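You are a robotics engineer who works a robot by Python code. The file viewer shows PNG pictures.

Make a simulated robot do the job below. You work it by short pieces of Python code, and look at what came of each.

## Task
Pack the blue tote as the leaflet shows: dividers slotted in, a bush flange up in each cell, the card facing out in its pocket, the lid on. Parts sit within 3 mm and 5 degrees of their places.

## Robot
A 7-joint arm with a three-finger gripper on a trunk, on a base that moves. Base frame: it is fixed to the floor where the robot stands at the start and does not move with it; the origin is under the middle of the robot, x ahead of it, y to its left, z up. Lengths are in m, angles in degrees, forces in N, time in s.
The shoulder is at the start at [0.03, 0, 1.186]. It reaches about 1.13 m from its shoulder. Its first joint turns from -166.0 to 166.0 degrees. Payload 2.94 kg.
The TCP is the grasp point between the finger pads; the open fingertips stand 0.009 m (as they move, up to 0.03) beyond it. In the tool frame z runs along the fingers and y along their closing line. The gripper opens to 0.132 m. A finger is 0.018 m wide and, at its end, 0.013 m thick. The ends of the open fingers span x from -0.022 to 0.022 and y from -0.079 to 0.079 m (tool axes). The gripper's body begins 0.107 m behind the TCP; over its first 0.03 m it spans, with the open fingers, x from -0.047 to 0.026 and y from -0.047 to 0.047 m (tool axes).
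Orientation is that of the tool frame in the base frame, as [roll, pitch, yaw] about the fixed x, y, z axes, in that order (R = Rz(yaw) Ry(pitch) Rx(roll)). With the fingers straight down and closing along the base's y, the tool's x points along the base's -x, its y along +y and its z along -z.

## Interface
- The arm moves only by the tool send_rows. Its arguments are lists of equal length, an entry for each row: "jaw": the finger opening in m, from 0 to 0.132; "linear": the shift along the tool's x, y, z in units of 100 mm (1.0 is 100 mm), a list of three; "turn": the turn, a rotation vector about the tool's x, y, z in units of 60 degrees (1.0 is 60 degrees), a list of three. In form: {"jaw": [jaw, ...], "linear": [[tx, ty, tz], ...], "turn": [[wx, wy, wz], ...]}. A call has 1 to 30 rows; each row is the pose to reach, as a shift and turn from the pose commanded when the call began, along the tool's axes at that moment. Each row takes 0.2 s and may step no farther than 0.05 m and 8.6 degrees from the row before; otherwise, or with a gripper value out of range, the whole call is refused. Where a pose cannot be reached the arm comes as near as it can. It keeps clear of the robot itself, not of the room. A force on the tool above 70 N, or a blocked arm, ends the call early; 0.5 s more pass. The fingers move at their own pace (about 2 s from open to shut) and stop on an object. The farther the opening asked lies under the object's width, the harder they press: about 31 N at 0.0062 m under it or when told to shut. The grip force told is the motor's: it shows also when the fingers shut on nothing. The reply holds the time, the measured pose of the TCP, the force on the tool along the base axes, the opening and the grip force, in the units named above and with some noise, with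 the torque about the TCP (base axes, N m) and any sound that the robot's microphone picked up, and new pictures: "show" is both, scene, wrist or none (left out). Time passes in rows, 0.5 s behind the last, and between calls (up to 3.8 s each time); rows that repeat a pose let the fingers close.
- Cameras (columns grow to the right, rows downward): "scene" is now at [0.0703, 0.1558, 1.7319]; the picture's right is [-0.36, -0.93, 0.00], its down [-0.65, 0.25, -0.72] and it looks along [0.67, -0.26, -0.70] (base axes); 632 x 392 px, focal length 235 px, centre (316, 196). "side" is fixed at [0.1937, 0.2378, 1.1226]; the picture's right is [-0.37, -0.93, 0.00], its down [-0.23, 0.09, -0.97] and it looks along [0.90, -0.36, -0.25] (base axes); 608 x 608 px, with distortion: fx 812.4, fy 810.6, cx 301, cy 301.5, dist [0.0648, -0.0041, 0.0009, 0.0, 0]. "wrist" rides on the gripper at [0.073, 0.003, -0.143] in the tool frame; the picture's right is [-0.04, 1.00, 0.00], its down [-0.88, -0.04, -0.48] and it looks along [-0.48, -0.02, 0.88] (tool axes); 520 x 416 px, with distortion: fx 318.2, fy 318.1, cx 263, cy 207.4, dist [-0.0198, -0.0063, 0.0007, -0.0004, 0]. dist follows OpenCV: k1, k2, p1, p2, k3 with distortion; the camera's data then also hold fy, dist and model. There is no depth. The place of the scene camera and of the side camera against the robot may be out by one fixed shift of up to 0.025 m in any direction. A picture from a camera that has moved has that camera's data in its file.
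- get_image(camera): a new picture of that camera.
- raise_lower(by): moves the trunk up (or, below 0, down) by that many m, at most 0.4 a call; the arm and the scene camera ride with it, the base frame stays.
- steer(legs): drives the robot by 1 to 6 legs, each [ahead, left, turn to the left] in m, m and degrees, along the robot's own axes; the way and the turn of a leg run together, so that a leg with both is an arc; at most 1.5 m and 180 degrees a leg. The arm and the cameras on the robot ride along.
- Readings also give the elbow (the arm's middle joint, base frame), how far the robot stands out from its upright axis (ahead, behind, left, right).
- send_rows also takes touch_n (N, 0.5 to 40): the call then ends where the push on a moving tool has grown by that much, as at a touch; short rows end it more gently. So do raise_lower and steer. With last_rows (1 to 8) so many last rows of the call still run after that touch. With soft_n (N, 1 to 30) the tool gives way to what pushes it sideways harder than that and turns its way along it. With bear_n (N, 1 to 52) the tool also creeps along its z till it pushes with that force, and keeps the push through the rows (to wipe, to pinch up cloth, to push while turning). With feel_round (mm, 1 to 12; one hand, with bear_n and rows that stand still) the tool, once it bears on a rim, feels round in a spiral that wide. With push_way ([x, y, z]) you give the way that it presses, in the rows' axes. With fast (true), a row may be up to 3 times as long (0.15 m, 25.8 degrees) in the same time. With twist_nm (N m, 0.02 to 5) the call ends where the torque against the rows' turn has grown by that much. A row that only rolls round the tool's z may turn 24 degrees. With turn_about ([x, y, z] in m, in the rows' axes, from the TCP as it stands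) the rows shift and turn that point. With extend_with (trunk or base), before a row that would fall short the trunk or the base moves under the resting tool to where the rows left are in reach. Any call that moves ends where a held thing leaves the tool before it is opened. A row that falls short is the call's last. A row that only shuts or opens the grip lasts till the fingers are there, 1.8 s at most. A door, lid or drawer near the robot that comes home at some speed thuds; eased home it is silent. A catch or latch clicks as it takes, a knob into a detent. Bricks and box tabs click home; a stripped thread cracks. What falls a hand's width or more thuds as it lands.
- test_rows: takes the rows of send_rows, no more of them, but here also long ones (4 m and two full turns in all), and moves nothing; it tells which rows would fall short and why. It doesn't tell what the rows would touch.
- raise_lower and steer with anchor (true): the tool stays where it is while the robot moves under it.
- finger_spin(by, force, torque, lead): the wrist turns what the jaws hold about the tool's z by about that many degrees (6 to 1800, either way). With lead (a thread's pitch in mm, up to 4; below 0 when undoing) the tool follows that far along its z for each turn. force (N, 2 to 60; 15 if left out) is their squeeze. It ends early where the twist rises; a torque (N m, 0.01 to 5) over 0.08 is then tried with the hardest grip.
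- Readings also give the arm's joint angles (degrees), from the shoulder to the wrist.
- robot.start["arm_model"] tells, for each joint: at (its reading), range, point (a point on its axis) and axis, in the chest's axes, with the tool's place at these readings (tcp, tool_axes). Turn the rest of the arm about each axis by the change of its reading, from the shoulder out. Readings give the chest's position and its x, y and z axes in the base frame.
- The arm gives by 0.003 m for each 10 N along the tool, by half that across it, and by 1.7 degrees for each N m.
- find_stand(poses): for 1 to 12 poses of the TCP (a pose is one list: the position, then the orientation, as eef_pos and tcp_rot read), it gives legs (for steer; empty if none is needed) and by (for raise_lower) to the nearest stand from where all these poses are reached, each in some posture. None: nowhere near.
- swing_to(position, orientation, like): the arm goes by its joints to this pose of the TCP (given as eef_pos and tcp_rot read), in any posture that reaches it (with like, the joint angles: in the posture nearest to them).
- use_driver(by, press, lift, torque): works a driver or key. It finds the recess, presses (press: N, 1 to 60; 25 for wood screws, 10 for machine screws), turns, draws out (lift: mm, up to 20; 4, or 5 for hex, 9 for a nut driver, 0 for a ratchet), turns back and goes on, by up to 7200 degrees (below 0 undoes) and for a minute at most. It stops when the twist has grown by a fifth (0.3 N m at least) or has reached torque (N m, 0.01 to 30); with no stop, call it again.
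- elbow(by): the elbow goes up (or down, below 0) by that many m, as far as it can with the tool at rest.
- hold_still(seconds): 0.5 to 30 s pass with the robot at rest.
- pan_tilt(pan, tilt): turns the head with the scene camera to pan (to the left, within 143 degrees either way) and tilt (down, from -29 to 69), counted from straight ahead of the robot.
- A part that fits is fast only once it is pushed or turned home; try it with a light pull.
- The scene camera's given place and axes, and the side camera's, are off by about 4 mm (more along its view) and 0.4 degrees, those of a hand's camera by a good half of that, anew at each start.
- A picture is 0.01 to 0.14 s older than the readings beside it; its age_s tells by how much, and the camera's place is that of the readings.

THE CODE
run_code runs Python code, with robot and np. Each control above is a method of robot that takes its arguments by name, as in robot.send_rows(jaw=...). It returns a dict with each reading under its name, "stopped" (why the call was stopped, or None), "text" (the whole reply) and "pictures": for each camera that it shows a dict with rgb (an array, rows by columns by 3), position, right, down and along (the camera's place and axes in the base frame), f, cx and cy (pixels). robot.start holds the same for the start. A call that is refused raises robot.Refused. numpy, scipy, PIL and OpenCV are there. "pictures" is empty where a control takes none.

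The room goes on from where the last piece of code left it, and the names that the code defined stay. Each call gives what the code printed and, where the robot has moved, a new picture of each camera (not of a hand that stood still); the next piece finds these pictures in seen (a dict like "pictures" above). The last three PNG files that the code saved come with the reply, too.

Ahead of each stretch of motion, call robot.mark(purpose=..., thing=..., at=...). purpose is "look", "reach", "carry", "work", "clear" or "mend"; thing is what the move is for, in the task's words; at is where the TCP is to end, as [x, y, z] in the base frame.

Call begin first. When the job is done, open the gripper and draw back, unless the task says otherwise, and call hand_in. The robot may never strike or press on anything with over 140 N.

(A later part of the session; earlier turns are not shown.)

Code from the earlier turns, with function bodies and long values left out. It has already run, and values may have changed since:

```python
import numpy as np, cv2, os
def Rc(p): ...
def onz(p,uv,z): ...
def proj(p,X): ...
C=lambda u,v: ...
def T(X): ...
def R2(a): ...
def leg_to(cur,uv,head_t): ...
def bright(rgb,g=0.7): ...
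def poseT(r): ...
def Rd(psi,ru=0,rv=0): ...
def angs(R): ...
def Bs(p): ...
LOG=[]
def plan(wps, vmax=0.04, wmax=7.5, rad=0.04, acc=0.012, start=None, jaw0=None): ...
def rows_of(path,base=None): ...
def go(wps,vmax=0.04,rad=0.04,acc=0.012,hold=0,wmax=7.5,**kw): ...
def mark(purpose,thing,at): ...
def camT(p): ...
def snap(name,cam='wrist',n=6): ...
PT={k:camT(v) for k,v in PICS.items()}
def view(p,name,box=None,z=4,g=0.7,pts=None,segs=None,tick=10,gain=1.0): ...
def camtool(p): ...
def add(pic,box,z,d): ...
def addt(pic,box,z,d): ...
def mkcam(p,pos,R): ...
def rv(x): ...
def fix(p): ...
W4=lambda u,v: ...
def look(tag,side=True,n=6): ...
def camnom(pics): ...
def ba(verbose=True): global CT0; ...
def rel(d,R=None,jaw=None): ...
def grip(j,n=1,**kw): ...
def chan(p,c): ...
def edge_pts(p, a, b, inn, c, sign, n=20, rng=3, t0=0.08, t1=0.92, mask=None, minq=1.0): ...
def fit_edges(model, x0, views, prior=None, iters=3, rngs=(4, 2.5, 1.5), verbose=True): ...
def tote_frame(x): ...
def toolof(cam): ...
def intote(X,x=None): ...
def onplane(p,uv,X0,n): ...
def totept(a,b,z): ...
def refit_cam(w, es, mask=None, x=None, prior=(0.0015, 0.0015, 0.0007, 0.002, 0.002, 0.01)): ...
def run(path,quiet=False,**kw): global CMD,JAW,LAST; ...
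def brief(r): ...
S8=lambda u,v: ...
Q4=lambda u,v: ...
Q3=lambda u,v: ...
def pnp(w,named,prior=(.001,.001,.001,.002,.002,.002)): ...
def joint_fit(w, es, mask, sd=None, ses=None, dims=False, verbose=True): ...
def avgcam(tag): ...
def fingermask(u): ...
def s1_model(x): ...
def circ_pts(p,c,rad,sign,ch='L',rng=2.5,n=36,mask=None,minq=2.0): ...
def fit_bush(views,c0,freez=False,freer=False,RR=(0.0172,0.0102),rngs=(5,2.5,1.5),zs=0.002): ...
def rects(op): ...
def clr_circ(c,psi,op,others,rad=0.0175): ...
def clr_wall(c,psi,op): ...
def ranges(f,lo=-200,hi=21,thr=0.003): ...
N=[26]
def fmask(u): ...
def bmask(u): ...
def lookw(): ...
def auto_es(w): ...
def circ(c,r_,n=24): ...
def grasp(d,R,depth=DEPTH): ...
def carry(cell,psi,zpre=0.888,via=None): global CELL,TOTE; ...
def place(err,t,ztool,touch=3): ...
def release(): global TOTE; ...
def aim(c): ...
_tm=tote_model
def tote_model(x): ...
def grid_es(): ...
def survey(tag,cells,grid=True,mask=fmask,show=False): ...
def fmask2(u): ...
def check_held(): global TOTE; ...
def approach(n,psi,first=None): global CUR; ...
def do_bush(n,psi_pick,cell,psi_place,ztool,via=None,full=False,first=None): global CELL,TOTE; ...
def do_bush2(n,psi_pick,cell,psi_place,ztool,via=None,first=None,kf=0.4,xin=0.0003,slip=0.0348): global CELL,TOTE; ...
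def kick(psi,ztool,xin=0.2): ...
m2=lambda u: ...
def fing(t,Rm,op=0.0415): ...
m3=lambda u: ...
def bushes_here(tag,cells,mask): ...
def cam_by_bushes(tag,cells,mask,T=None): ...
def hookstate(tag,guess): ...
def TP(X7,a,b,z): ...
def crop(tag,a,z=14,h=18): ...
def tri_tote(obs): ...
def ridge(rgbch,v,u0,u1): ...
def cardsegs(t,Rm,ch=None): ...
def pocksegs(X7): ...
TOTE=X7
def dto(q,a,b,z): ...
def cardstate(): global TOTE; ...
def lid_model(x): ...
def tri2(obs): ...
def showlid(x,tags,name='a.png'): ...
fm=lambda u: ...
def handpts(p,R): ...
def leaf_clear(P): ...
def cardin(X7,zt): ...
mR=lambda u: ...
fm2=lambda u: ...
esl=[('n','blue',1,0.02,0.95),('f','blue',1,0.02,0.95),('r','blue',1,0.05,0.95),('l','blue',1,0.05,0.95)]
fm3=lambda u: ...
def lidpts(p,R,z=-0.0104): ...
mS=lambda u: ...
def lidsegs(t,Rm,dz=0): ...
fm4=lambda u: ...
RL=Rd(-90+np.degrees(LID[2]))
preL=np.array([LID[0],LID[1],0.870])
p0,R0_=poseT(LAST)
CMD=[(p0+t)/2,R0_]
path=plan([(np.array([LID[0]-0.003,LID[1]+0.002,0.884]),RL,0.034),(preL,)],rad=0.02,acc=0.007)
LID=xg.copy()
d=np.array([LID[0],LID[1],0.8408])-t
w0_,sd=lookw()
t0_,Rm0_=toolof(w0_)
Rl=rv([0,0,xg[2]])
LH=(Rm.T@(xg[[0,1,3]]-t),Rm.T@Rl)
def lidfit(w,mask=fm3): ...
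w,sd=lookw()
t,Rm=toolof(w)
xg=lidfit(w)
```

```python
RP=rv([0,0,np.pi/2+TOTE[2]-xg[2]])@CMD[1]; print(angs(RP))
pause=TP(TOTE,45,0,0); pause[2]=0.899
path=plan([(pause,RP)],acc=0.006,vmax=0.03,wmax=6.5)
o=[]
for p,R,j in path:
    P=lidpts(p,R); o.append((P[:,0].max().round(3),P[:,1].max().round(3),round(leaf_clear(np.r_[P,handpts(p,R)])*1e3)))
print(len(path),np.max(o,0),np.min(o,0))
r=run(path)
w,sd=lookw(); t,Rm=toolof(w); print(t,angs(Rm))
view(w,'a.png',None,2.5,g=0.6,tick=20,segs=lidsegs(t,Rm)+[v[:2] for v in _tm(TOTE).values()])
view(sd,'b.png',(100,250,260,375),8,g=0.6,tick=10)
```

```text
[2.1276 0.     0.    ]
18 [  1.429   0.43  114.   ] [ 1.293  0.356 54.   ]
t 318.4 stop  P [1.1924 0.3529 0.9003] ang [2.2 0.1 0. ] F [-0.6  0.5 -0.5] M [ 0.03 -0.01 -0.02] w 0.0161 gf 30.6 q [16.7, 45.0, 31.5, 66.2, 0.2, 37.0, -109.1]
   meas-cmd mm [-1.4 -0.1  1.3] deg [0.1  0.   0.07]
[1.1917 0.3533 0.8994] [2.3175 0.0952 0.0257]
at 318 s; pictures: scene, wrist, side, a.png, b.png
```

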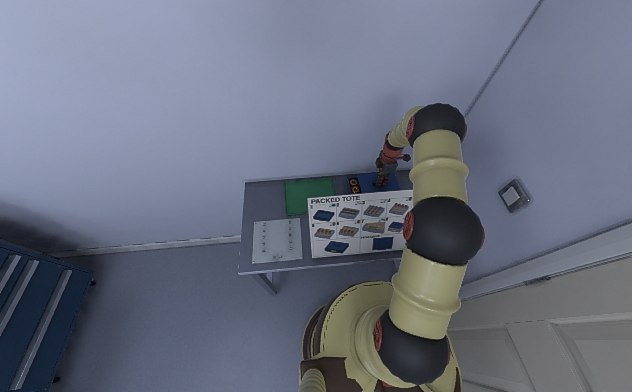

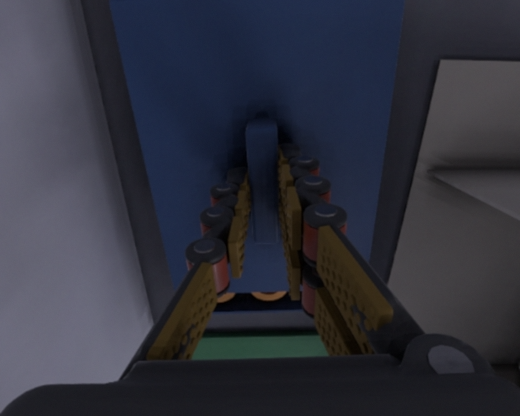

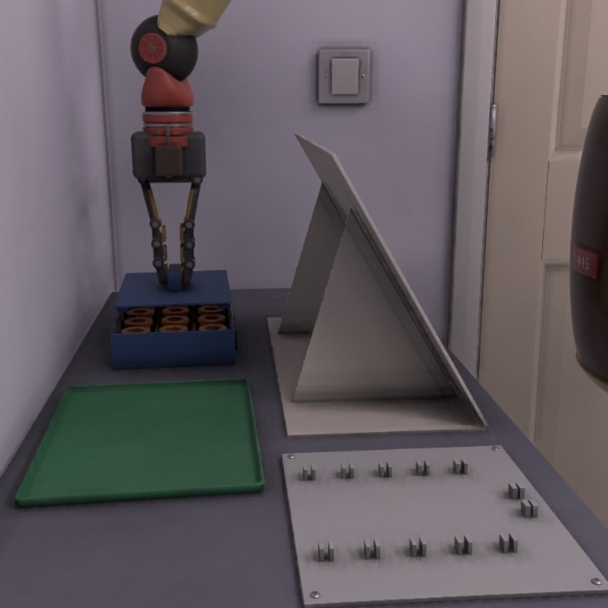

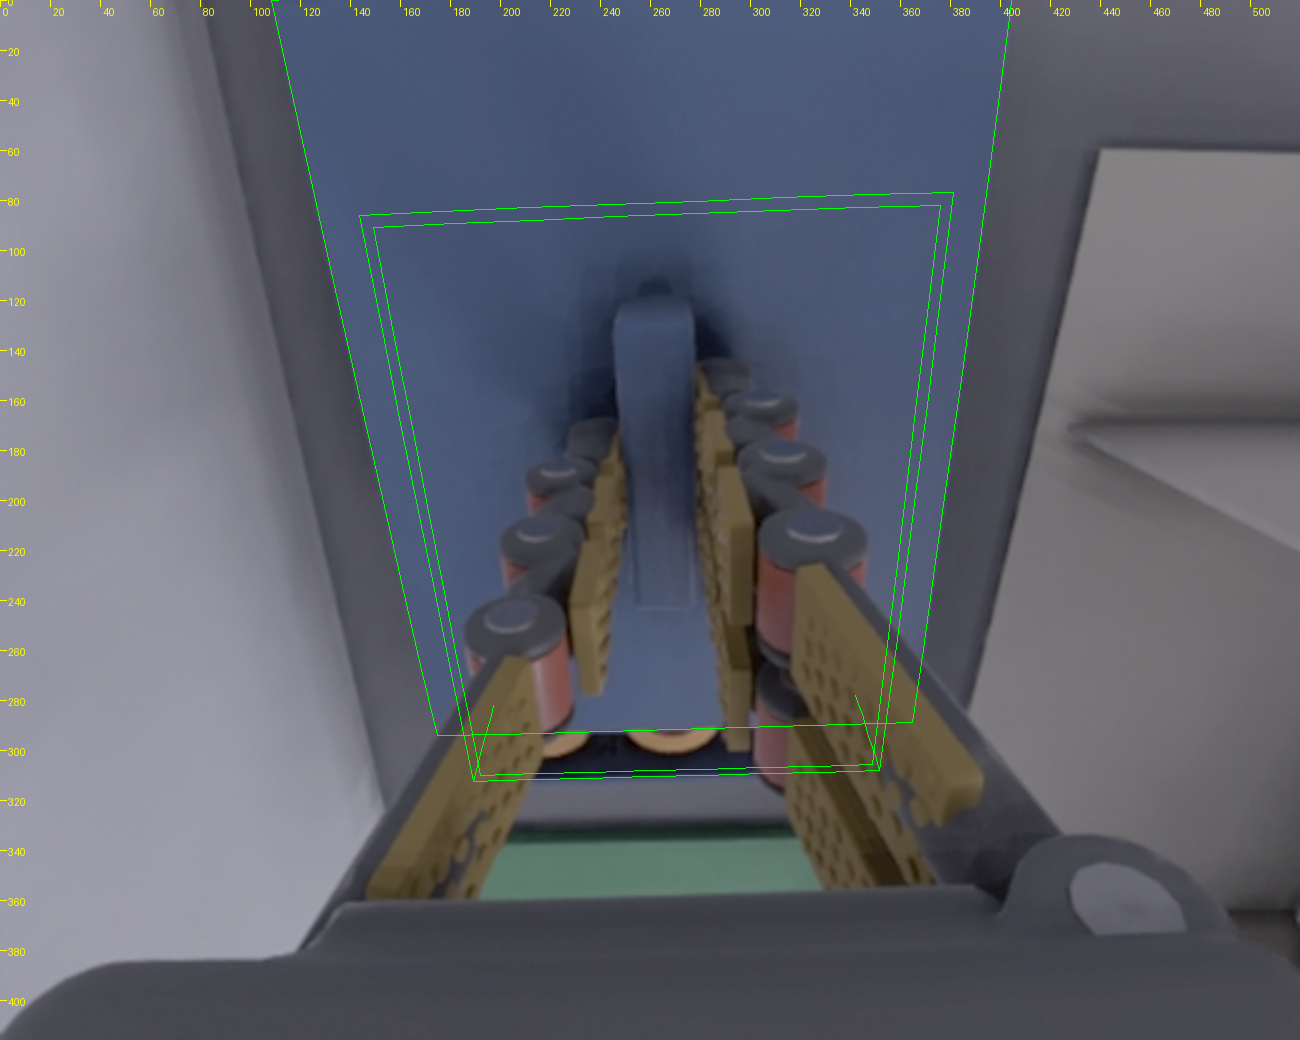

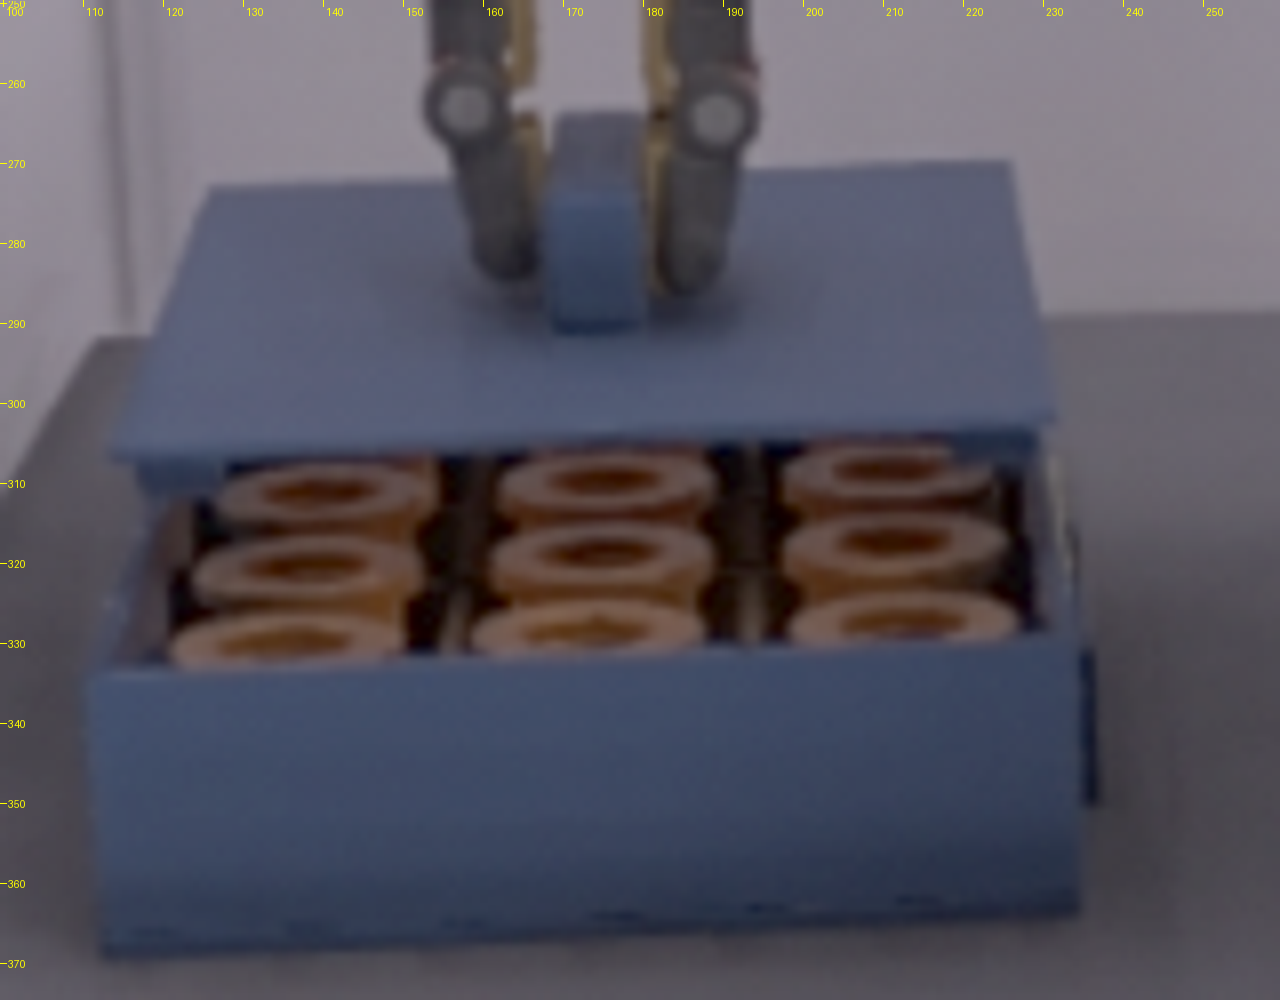

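```python
TOTE=np.array([1.1489,0.3513,0.0370,0.8378,0.1912,0.1449,0.0029])
def reg(tag):
    w=avgcam(tag); X7,w2=joint_fit(w,auto_es(w),fmask,verbose=False)
    Rz=rv([0,0,TOTE[2]-X7[2]]); c1=np.r_[X7[:2],0]; c0=np.r_[TOTE[:2],0]
    return mkcam(w2,c0+Rz@(w2['position']-c1),Rz@Rc(w2))
RG={k:reg(k) for k in ['57','58','60','62','64','67','69','71','80','83','84','85','86']}
def base_model(x):
    u,v,yaw,z=x[:4]; a=np.array([np.cos(yaw),np.sin(yaw),0]); b=np.array([-np.sin(yaw),np.cos(yaw),0]); c=np.array([u,v,z])
    return {'be':(c,c-a*0.30,-b),'bf':(c,c-b*0.08,-a)}
for k in ['60','69','83']: print(k,proj(RG[k],np.array([1.26,0.229,0.795])))
print(onz(RG['69'],(181.5,49.3),0.795),onz(RG['62'],(104,77.5),0.795))
```

```text
tote [1.1471 0.3512 0.0378 0.8378 0.1912 0.1449 0.0029] 2.17 cam shift [ 0.1  0.  -0.5] [ 0.   -0.01 -0.  ]
tote [1.1473 0.3514 0.0375 0.8378 0.1912 0.1449 0.0029] 2.15 cam shift [ 0.1 -0.   0.2] [-0.   -0.01  0.  ]
tote [1.1482 0.3533 0.0368 0.8378 0.1912 0.1449 0.0029] 2.11 cam shift [ 0.  -0.1 -0.1] [ 0.03  0.02 -0.  ]
tote [1.1485 0.353  0.0366 0.8378 0.1912 0.1449 0.0029] 2.1 cam shift [ 0.  -0.1 -0.1] [ 0.04  0.02 -0.  ]
tote [1.1474 0.3527 0.0381 0.8378 0.1912 0.1449 0.0029] 2.19 cam shift [ 0.  -0.  -0.2] [-0.01  0.01 -0.  ]
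tote [1.1481 0.352  0.0375 0.8378 0.1912 0.1449 0.0029] 2.15 cam shift [ 0.  -0.  -0.8] [-0.01  0.02 -0.  ]
tote [1.1475 0.3523 0.0366 0.8378 0.1912 0.1449 0.0029] 2.1 cam shift [ 0. -0. -0.] [-0. -0. -0.]
tote [1.1489 0.3527 0.0376 0.8378 0.1912 0.1449 0.0029] 2.15 cam shift [ 0.  -0.   0.2] [0.01 0.01 0.  ]
tote [1.1496 0.352  0.037  0.8378 0.1912 0.1449 0.0029] 2.12 cam shift [-0.  -0.  -0.2] [-0.02  0.03 -0.  ]
tote [1.1489 0.3513 0.0381 0.8378 0.1912 0.1449 0.0029] 2.18 cam shift [ 0.  -0.  -0.6] [-0.02  0.01 -0.  ]
tote [1.1489 0.3513 0.0376 0.8378 0.1912 0.1449 0.0029] 2.15 cam shift [-0.  -0.  -0.9] [-0.02  0.01 -0.  ]
tote [1.1489 0.3512 0.0363 0.8378 0.1912 0.1449 0.0029] 2.08 cam shift [ 0.   0.  -0.1] [-0.    0.01  0.  ]
tote [1.1489 0.3513 0.0363 0.8378 0.1912 0.1449 0.0029] 2.08 cam shift [-0.  -0.  -1.1] [-0.01  0.    0.  ]
60 [[117.2763  77.2892]]
69 [[179.507   51.5795]]
83 [[217.6825 249.0831]]
[1.2582 0.228  0.795 ] [1.258  0.2278 0.795 ]
at 318 s; pictures: none, as the robot has not moved
```

```python
fmb=lambda u:u[1]>345 or (u[1]>160 and 205-(u[1]-160)*0.6<u[0]<260) or (u[1]>138 and 262<u[0]<325+(u[1]-138)*0.7)
eb=[('be','L',1,0.02,0.95),('bf','L',1,0.05,0.9)]
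BM=fit_edges(base_model,[1.2581,0.2279,0,0.795],[(p,eb,fmb) for p in RG.values()],prior=[.003,.003,.02,.002],rngs=(5,2.5,1.5)); print(BM,np.degrees(BM[2]))
def locate(tag,extra=True):
    w0=avgcam(tag); o=w0['position']; B0=base_model(BM); T0=_tm(TOTE)
    def model(d):
        R=rv(d[3:]); return {k:(o+R.T@(a-o-d[:3]),o+R.T@(b-o-d[:3]),n) for k,(a,b,n) in {**B0,**T0}.items()}
    es=eb+([('in','L',-1,0.25,0.8)] if extra else [])
    mk=lambda u:u[1]>345 or (u[1]>290 and u[0]>300)or (u[1]>290 and u[0]<215)
    d=fit_edges(model,np.zeros(6),[(w0,es,mk)],prior=[.002,.002,.0006,.001,.001,.002],rngs=(5,2.5,1.5))
    w=mkcam(w0,o+d[:3],rv(d[3:])@Rc(w0)); t,Rm=toolof(w); print('shift',(d[:3]*1e3).round(1),np.degrees(d[3:]).round(2))
    A=Rm@LH[1]; q=intote(t+Rm@LH[0]); yaw=np.degrees(np.arctan2(A[1,0],A[0,0])-np.pi/2-TOTE[2])
    print('lid top centre in tote',q.round(1),'yaw',yaw.round(2),'tilt',np.degrees(A[:2,2]).round(2)); return w,t,Rm,q,yaw
tagp=str(N[0]-1)
xg=lidfit(avgcam(tagp))
w,t,Rm,q,yaw=locate(tagp,False)
w,t,Rm,q,yaw=locate(tagp,True)
view(w,'a.png',(190,250,340,345),9,g=0.6,gain=1.4,segs=lidsegs(t,Rm)+[v[:2] for v in _tm(TOTE).values()]+circ(TP(TOTE,-67.55,1.1,-4.5),0.0173)+circ(TP(TOTE,-67.9,46.1,-4.5),0.0173))
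view(sd,'b.png',(100,250,260,375),8,g=0.6,tick=10,segs=lidsegs(t,Rm)+[v[:2] for v in _tm(TOTE).values()])
```

```text
[(0, 'be', 12, 0.01, 0.05), (1, 'be', 12, 0.01, 0.06), (2, 'be', 12, -0.05, 0.08), (2, 'bf', 12, -0.09, 0.04), (3, 'be', 11, 0.0, 0.06), (3, 'bf', 11, 0.1, 0.05), (4, 'be', 15, -0.1, 0.05), (4, 'bf', 15, 0.0, 0.05), (5, 'be', 14, 0.0, 0.04), (5, 'bf', 14, 0.0, 0.05), (6, 'be', 8, -0.05, 0.12), (6, 'bf', 7, 0.71, 0.0), (7, 'be', 7, -0.1, 0.07), (7, 'bf', 7, -1.19, 0.06), (8, 'be', 11, 0.0, 0.13), (8, 'bf', 1, 0.2, 0.0), (9, 'be', 8, 0.2, 0.1), (9, 'bf', 3, 0.1, 0.0), (10, 'be', 8, 0.25, 0.09), (10, 'bf', 4, -0.1, 0.04), (11, 'be', 8, 0.1, 0.07), (11, 'bf', 4, 0.3, 0.0), (12, 'be', 8, 0.0, 0.07), (12, 'bf', 4, 0.4, 0.04)]
[ 1.2575  0.2278 -0.0002  0.7963] -0.011947241382209867
[(0, 'n', 13, 0.01, 0.12), (0, 'f', 15, 0.0, 0.08), (0, 'l', 1, 0.0, 0.0)]
[1.1918 0.3532 1.6122 0.861  0.1912 0.1449 0.0688 0.0155 0.023 ] 92.37 in hand [ 0.1  0.1 38.5]
[(0, 'be', 15, -0.01, 0.07), (0, 'bf', 15, 0.01, 0.11)]
shift [ 2.6  0.2 -0. ] [ 0.   -0.01  0.  ]
lid top centre in tote [46.4  0.5 23.1] yaw 0.23 tilt [0.04 0.21]
[(0, 'be', 15, -0.01, 0.07), (0, 'bf', 15, 0.01, 0.11), (0, 'in', 17, -0.01, 0.15)]
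shift [ 2.6  0.2 -0. ] [ 0.   -0.01  0.  ]
lid top centre in tote [46.4  0.5 23.1] yaw 0.23 tilt [0.04 0.21]
at 318 s; pictures: a.png, b.png
```

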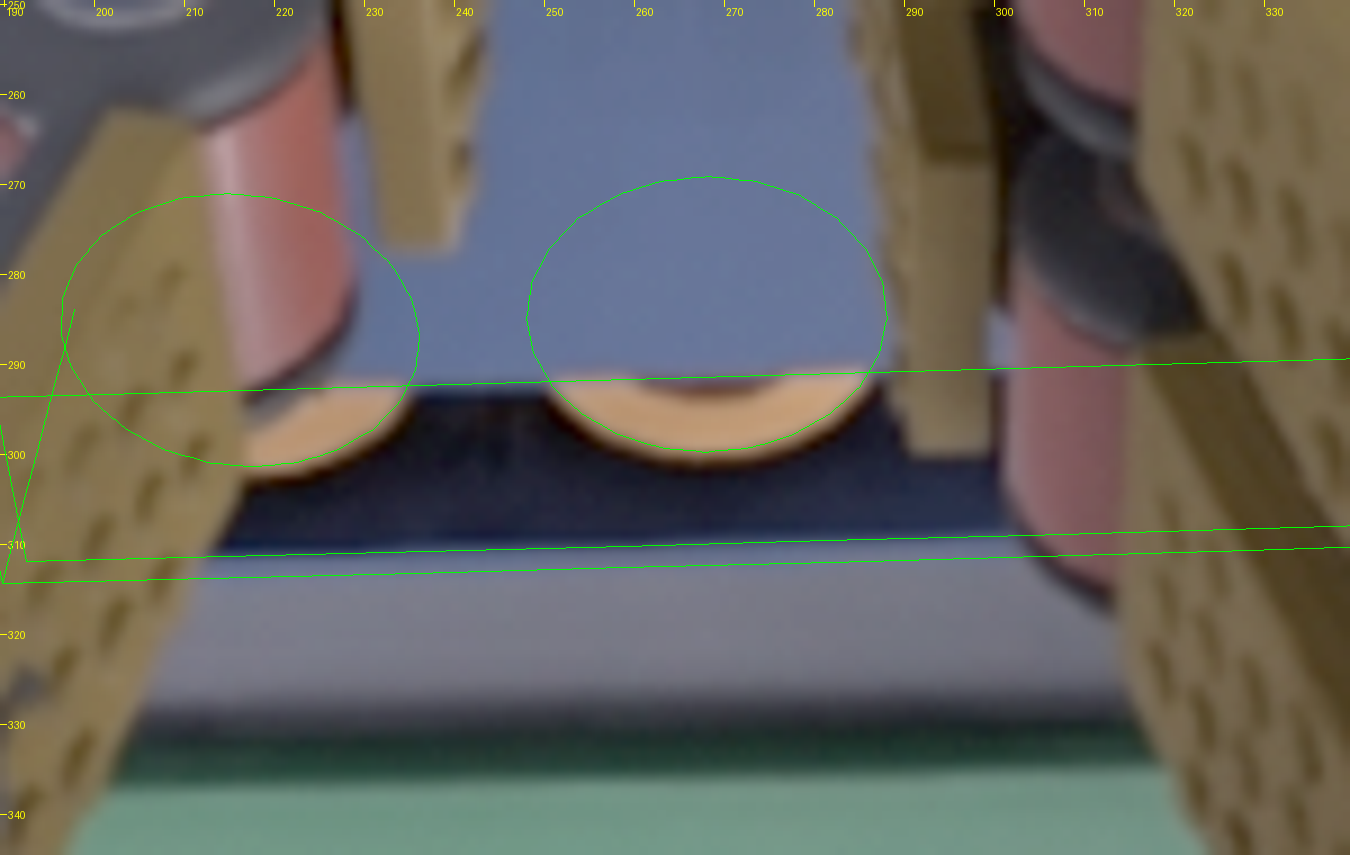

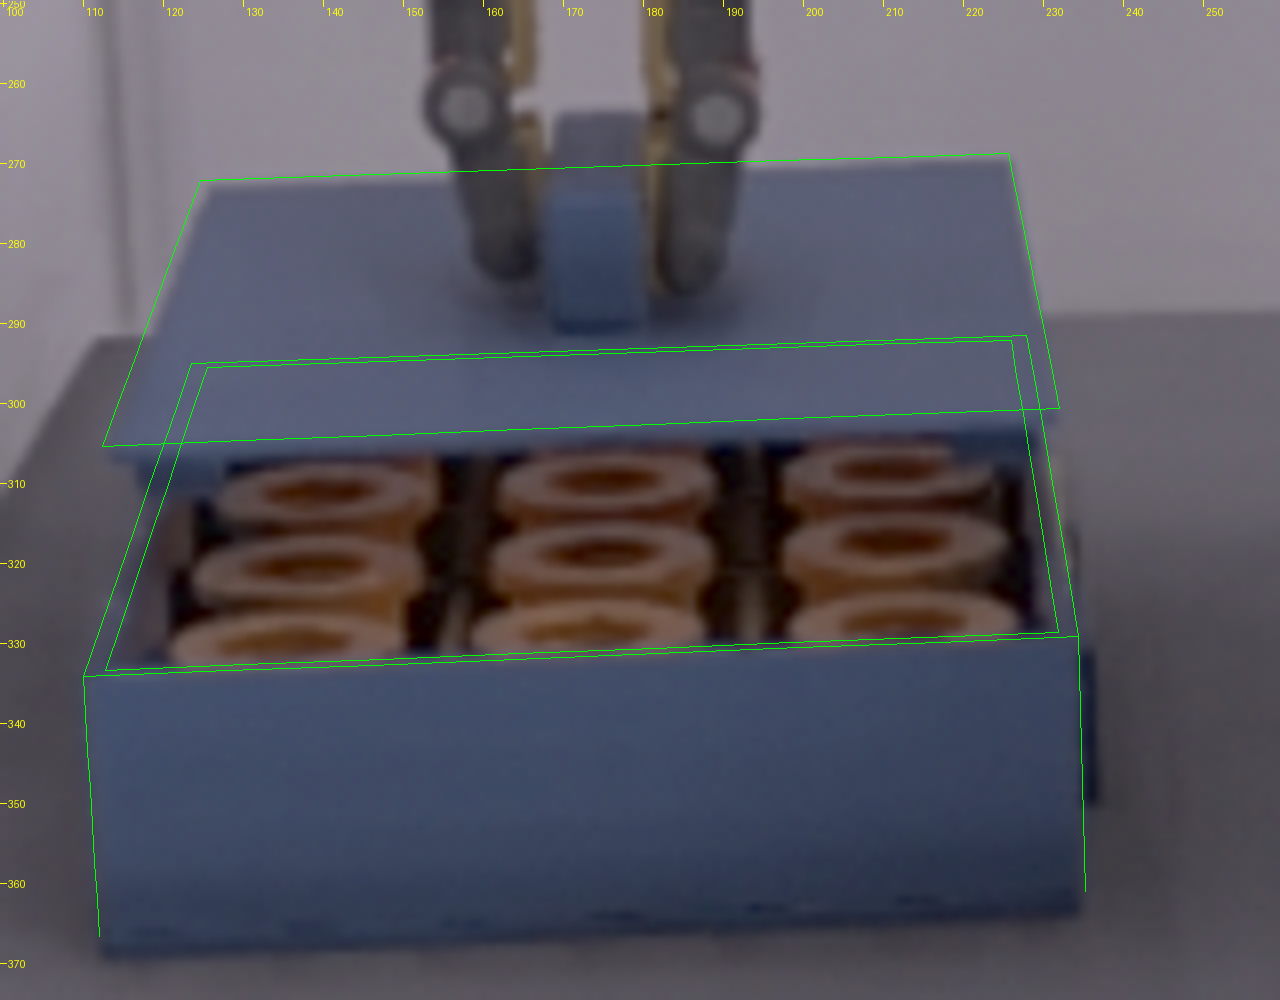

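```python
fm5=lambda u:u[1]>352 or (u[1]>160 and (222-(u[1]-160)*0.7<u[0]<244)) or (u[1]>138 and 286<u[0]<305+(u[1]-138)*0.9)
xs=[]
for tag in range(N[0]-4,N[0]):
    ww=avgcam(str(tag)); tt,RR=toolof(ww); x=lidfit(ww,fm5); xs.append(RR.T@(x[[0,1,3]]-tt))
LH=(np.mean(xs[:3],0),LH[1]); print(LH[0]*1e3)
q=intote(t+Rm@LH[0]); c,e1,e2=tote_frame(TOTE); print(q)
Rn=rv([0,0,np.radians(-0.25)])@CMD[1]
r=go([rel(dto(q,4,0,18.5),Rn),rel(dto(q,0,0,13.6))],vmax=0.012,acc=0.004,rad=0.006)
lookw(); sd=fix(PT['s'+str(N[0]-1)]); w,t,Rm,q,yaw=locate(str(N[0]-1),False)
view(sd,'b.png',(100,250,260,375),8,g=0.6,tick=10)
```

```text
[(0, 'n', 13, 0.0, 0.08), (0, 'f', 16, -0.0, 0.06), (0, 'l', 5, 0.0, 0.09)]
[1.3634 0.2512 0.0198 0.8034 0.1912 0.1449 0.0688 0.0155 0.023 ] 1.14 in hand [ 0.7  0.  38.5]
[(0, 'n', 13, -0.04, 0.08), (0, 'f', 16, 0.01, 0.07), (0, 'l', 5, -0.02, 0.07)]
[1.3636 0.2496 0.0193 0.8093 0.1912 0.1449 0.0688 0.0155 0.023 ] 1.11 in hand [ 0.9  0.  38.5]
[(0, 'n', 13, 0.01, 0.13), (0, 'f', 16, 0.01, 0.08), (0, 'l', 5, -0.1, 0.13)]
[1.3536 0.2548 0.0199 0.865  0.1912 0.1449 0.0688 0.0155 0.023 ] 1.14 in hand [ 0.8  0.1 38.6]
[(0, 'n', 13, 0.02, 0.11), (0, 'f', 16, -0.01, 0.08), (0, 'l', 5, 0.21, 0.38)]
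[1.1923 0.3532 1.6121 0.861  0.1912 0.1449 0.0688 0.0155 0.023 ] 92.36 in hand [ 0.5  0.1 38.5]
[ 0.8046  0.0519 38.5364]
[46.3299  0.5266 23.066 ]
t 320.0 stop  P [1.1477 0.3528 0.8967] ang [ 1.7   0.5  -0.09] F [ 4.3 -1.  13.3] M [-0.05 -0.01  0.05] w 0.0001 gf 25.3 q [13.0, 43.8, 32.6, 67.8, -0.1, 35.1, -104.7]
   meas-cmd mm [0.1 2.1 7.2] deg [ 0.5  -0.08 -0.18]
[(0, 'be', 17, 0.01, 0.06)]
shift [-0.  -0.6  0. ] [-0.    0.    0.03]
lid top centre in tote [-0.2  1.7 21. ] yaw -0.33 tilt [-0.13 -0.23]
at 320 s; pictures: scene, wrist, side, b.png
```

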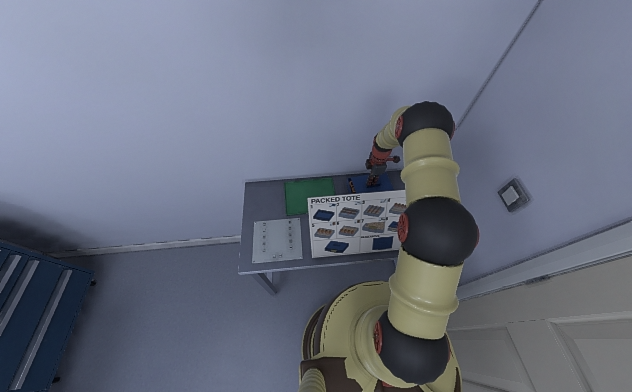

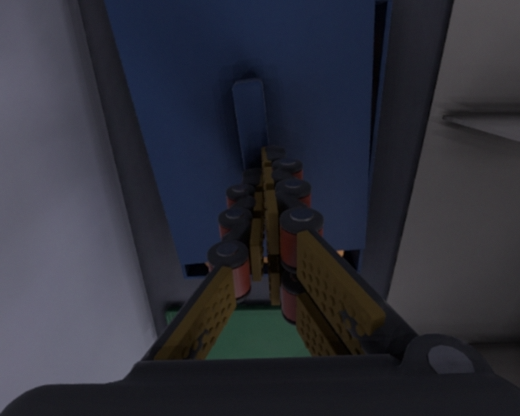

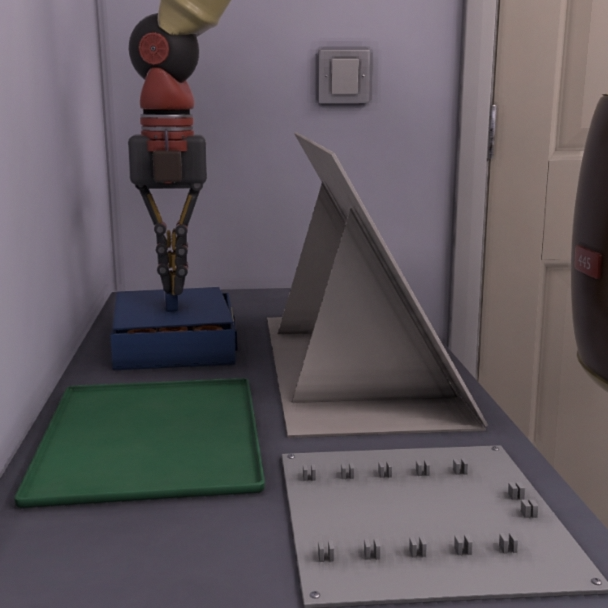

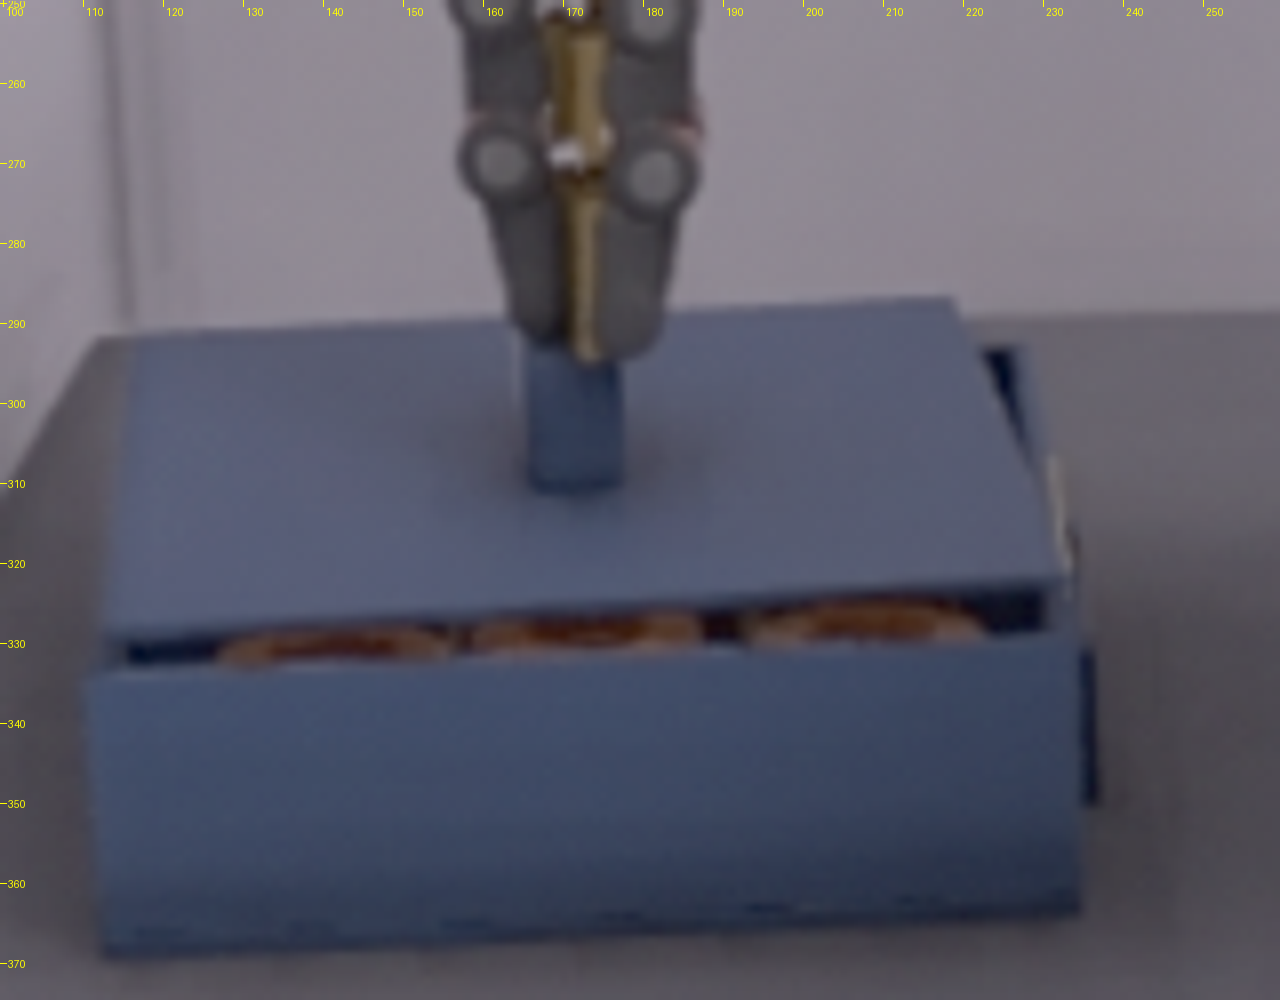

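```python
print(r['text'])
for rr,cm in LOG[-8:]: print(rr['time'],rr['grip_width'],rr['grip_force'],rr['force'],rr['wrist_torque'],[k for k in rr if k not in('pictures','text')][-6:] if rr is LOG[-1][0] else '')
wd=w; sdd=sd
view(w,'a.png',None,2.5,g=0.5,tick=20,segs=[v[:2] for v in _tm(TOTE).values()])
```

```text
time: 320.0
eef_pos: [1.2007, 0.0018, 0.8967]
tcp_rot: [-179.5, -0.1, -15.3]
force: [3.8, -2.2, 13.3]
wrist_torque: [-0.05, 0.01, 0.05]
grip_width: 0.0001
grip_force: 25.3
joint angles: [13.0, 43.8, 32.6, 67.8, -0.1, 35.1, -104.7]
elbow: [1.0603, -0.2418, 1.4801]
joints allow a turn about the tool's z of: [270.0, -60.0]
trunk travel left (down, up): [-0.369, 0.171]
robot x, y, heading: [0.8619, -0.6049, 73.0]
stands out: [0.736, 0.302, 0.271, 0.27]
chest position: [0.8622, -0.5966, 1.3049]
chest axes: [[0.2916, 0.9565, -0.0044], [-0.9565, 0.2916, 0.0005], [0.0017, 0.0041, 1.0]]
head pan, tilt: [-5.1, 58.0]
305.4 0.0055 0.1 [0.3, -0.1, -0.2] [0.01, 0.02, 0.0] 
307.4 0.0343 0.0 [0.0, -0.2, -0.3] [-0.05, 0.04, 0.0] 
309.6 0.0257 0.0 [0.0, -0.6, 0.8] [-0.03, -0.03, -0.01] 
310.7 0.0161 30.9 [-0.7, 0.1, -0.4] [0.15, 0.09, 0.05] 
312.3 0.0161 30.9 [0.0, 0.5, -1.0] [0.04, 0.0, -0.04] 
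314.4 0.0161 31.2 [0.8, -0.1, -0.8] [-0.03, 0.01, 0.0] 
318.4 0.0161 30.6 [-0.4, 0.6, -0.5] [0.03, -0.02, -0.02] 
320.0 0.0001 25.3 [3.8, -2.2, 13.3] [-0.05, 0.01, 0.05] ['trunk travel left (down, up)', 'robot x, y, heading', 'stands out', 'chest position', 'chest axes', 'head pan, tilt']
at 320 s; pictures: a.png
```

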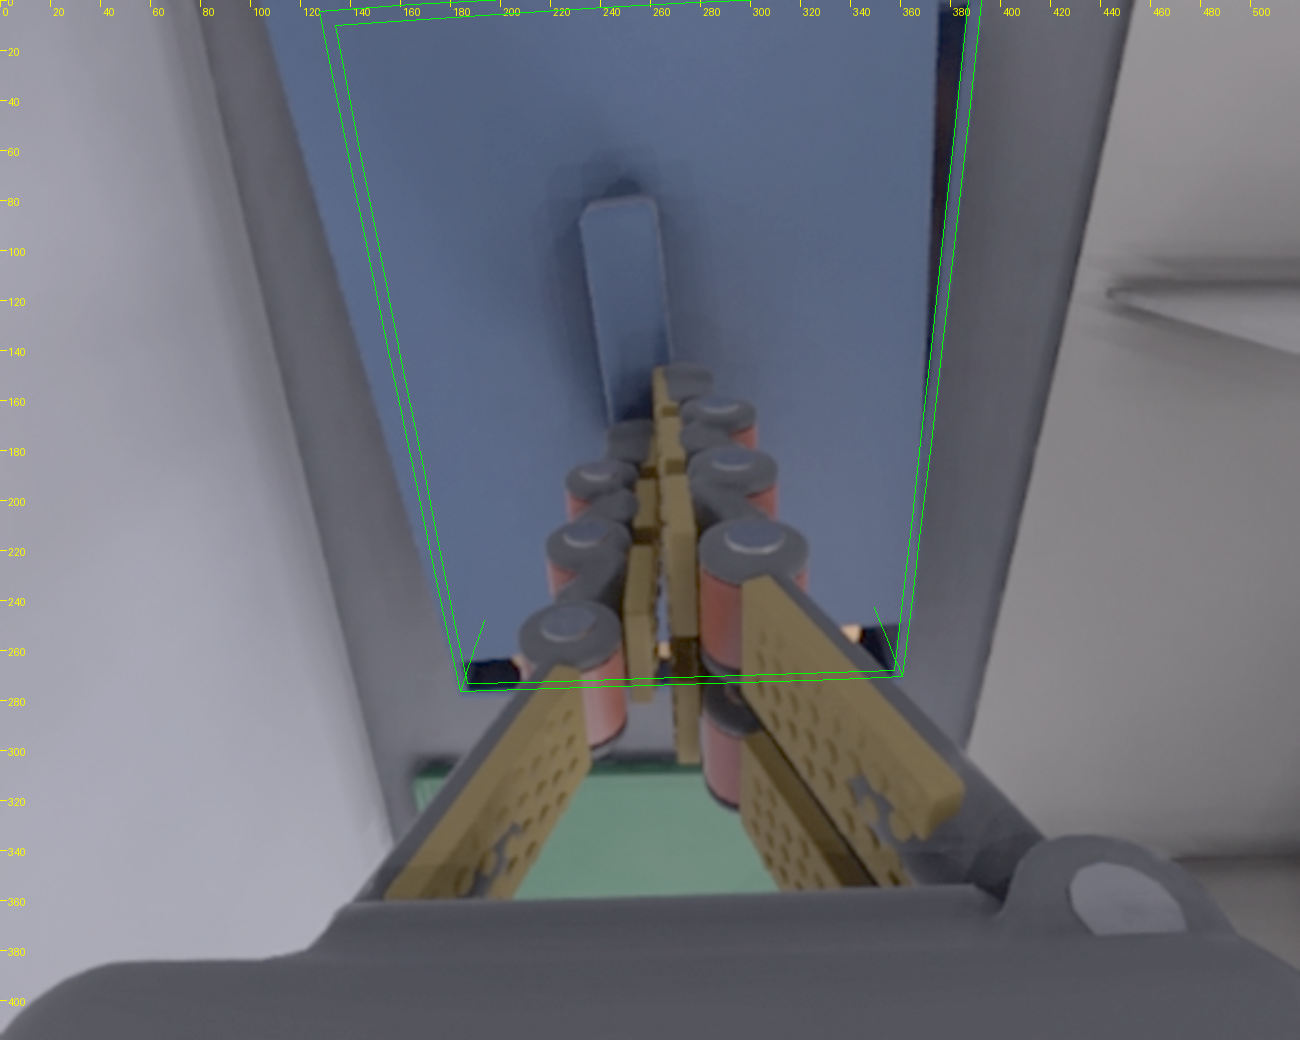

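```python
x1=LID.copy(); c0=TP(TOTE,19,6,3.5); x1[[0,1,3]]=c0; x1[2]=np.pi/2+TOTE[2]+np.radians(4)
fm6=lambda u:(u[1]>160 and 222-(u[1]-160)*0.35<u[0]<260) or (u[1]>138 and 255<u[0]<305+(u[1]-138)*0.35)
esd=[('n','L',1,0.3,0.95),('f','blue',1,0.05,0.7),('l','L',1,0.02,0.98)]
M=lid_model(x1); print({k:proj(w,[v[0],v[1]]).round(0).tolist() for k,v in M.items() if k in 'nfrl'})
for uv in [(374.5,5),(372,120),(106,0),(176,255),(187,264),(358,249.5),(231.5,85),(262,80)]:
    print(uv,intote(onz(w,uv,0.8378+(0.0035 if uv[1] not in(85,80) else 0.0265))).round(1))
pw=avgcam('90'); print('table far edge',[onz(pw,uv,0.793).round(4) for uv in[(117.5,0),(92,178),(81,272)]])
pw=avgcam('88'); print('table far edge',[onz(pw,uv,0.793).round(4) for uv in[(117.5,0),(164,225)]])
print(N[0])
```

```text
{'n': [[376.0, -67.0], [366.0, 248.0]], 'f': [[96.0, -25.0], [181.0, 265.0]], 'r': [[376.0, -67.0], [96.0, -25.0]], 'l': [[366.0, 248.0], [181.0, 265.0]]}
(374.5, 5) [ 88.2 -61.9   3.5]
(372, 120) [ 26.4 -67.    3.5]
(106, 0) [97.9 82.4  3.5]
(176, 255) [-71.5  73.7   3.5]
(187, 264) [-80.6  66.5   3.5]
(358, 249.5) [-72.1 -67.2   3.5]
(231.5, 85) [53.5 16.2 26.5]
(262, 80) [55.2  0.  26.5]
table far edge [array([1.4541, 0.2185, 0.793 ]), array([1.4537, 0.3624, 0.793 ]), array([1.4521, 0.4759, 0.793 ])]
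table far edge [array([1.4523, 0.1446, 0.793 ]), array([1.4524, 0.3022, 0.793 ])]
97
at 320 s; pictures: none, as the robot has not moved
```

```python
hc=TP(TOTE,20,5.5,0); OFFC=np.array([0.0,0.0005,0.0007])
mark('mend','lid',[hc[0],hc[1],0.8795])
RL=Rd(np.degrees(TOTE[2])+4.2)
r=go([rel([0,0,0.013]),(np.array([hc[0],hc[1],0.9075])-OFFC,RL,0.034)],vmax=0.006,acc=0.004,rad=0.004,hold=0)
w,sd=lookw(); t,Rm=toolof(w); print(t,angs(Rm))
x1[[0,1]]=hc[:2]; x1[2]=np.pi/2+TOTE[2]+np.radians(4.2)
view(w,'a.png',None,2.5,g=0.5,tick=20,segs=[v[:2] for v in lid_model(x1).values()])
view(sd,'b.png',(100,250,260,375),8,g=0.6,tick=10,segs=[v[:2] for k,v in lid_model(x1).items() if k in 'nfrl'])
```

```text
t 321.9 stop  P [1.166  0.3563 0.9085] ang [ 6.1  -0.01  0.1 ] F [-0.5  0.6  0.6] M [-0.   -0.02  0.03] w 0.0337 gf 0.0 q [14.6, 43.9, 31.5, 66.9, 0.2, 37.3, -110.8]
   meas-cmd mm [-2.7 -0.8  1.7] deg [-0.01  0.1  -0.22]
[1.1662 0.3572 0.9077] [ 6.18   -0.0329  0.0553]
at 322 s; pictures: scene, wrist, side, a.png, b.png
```

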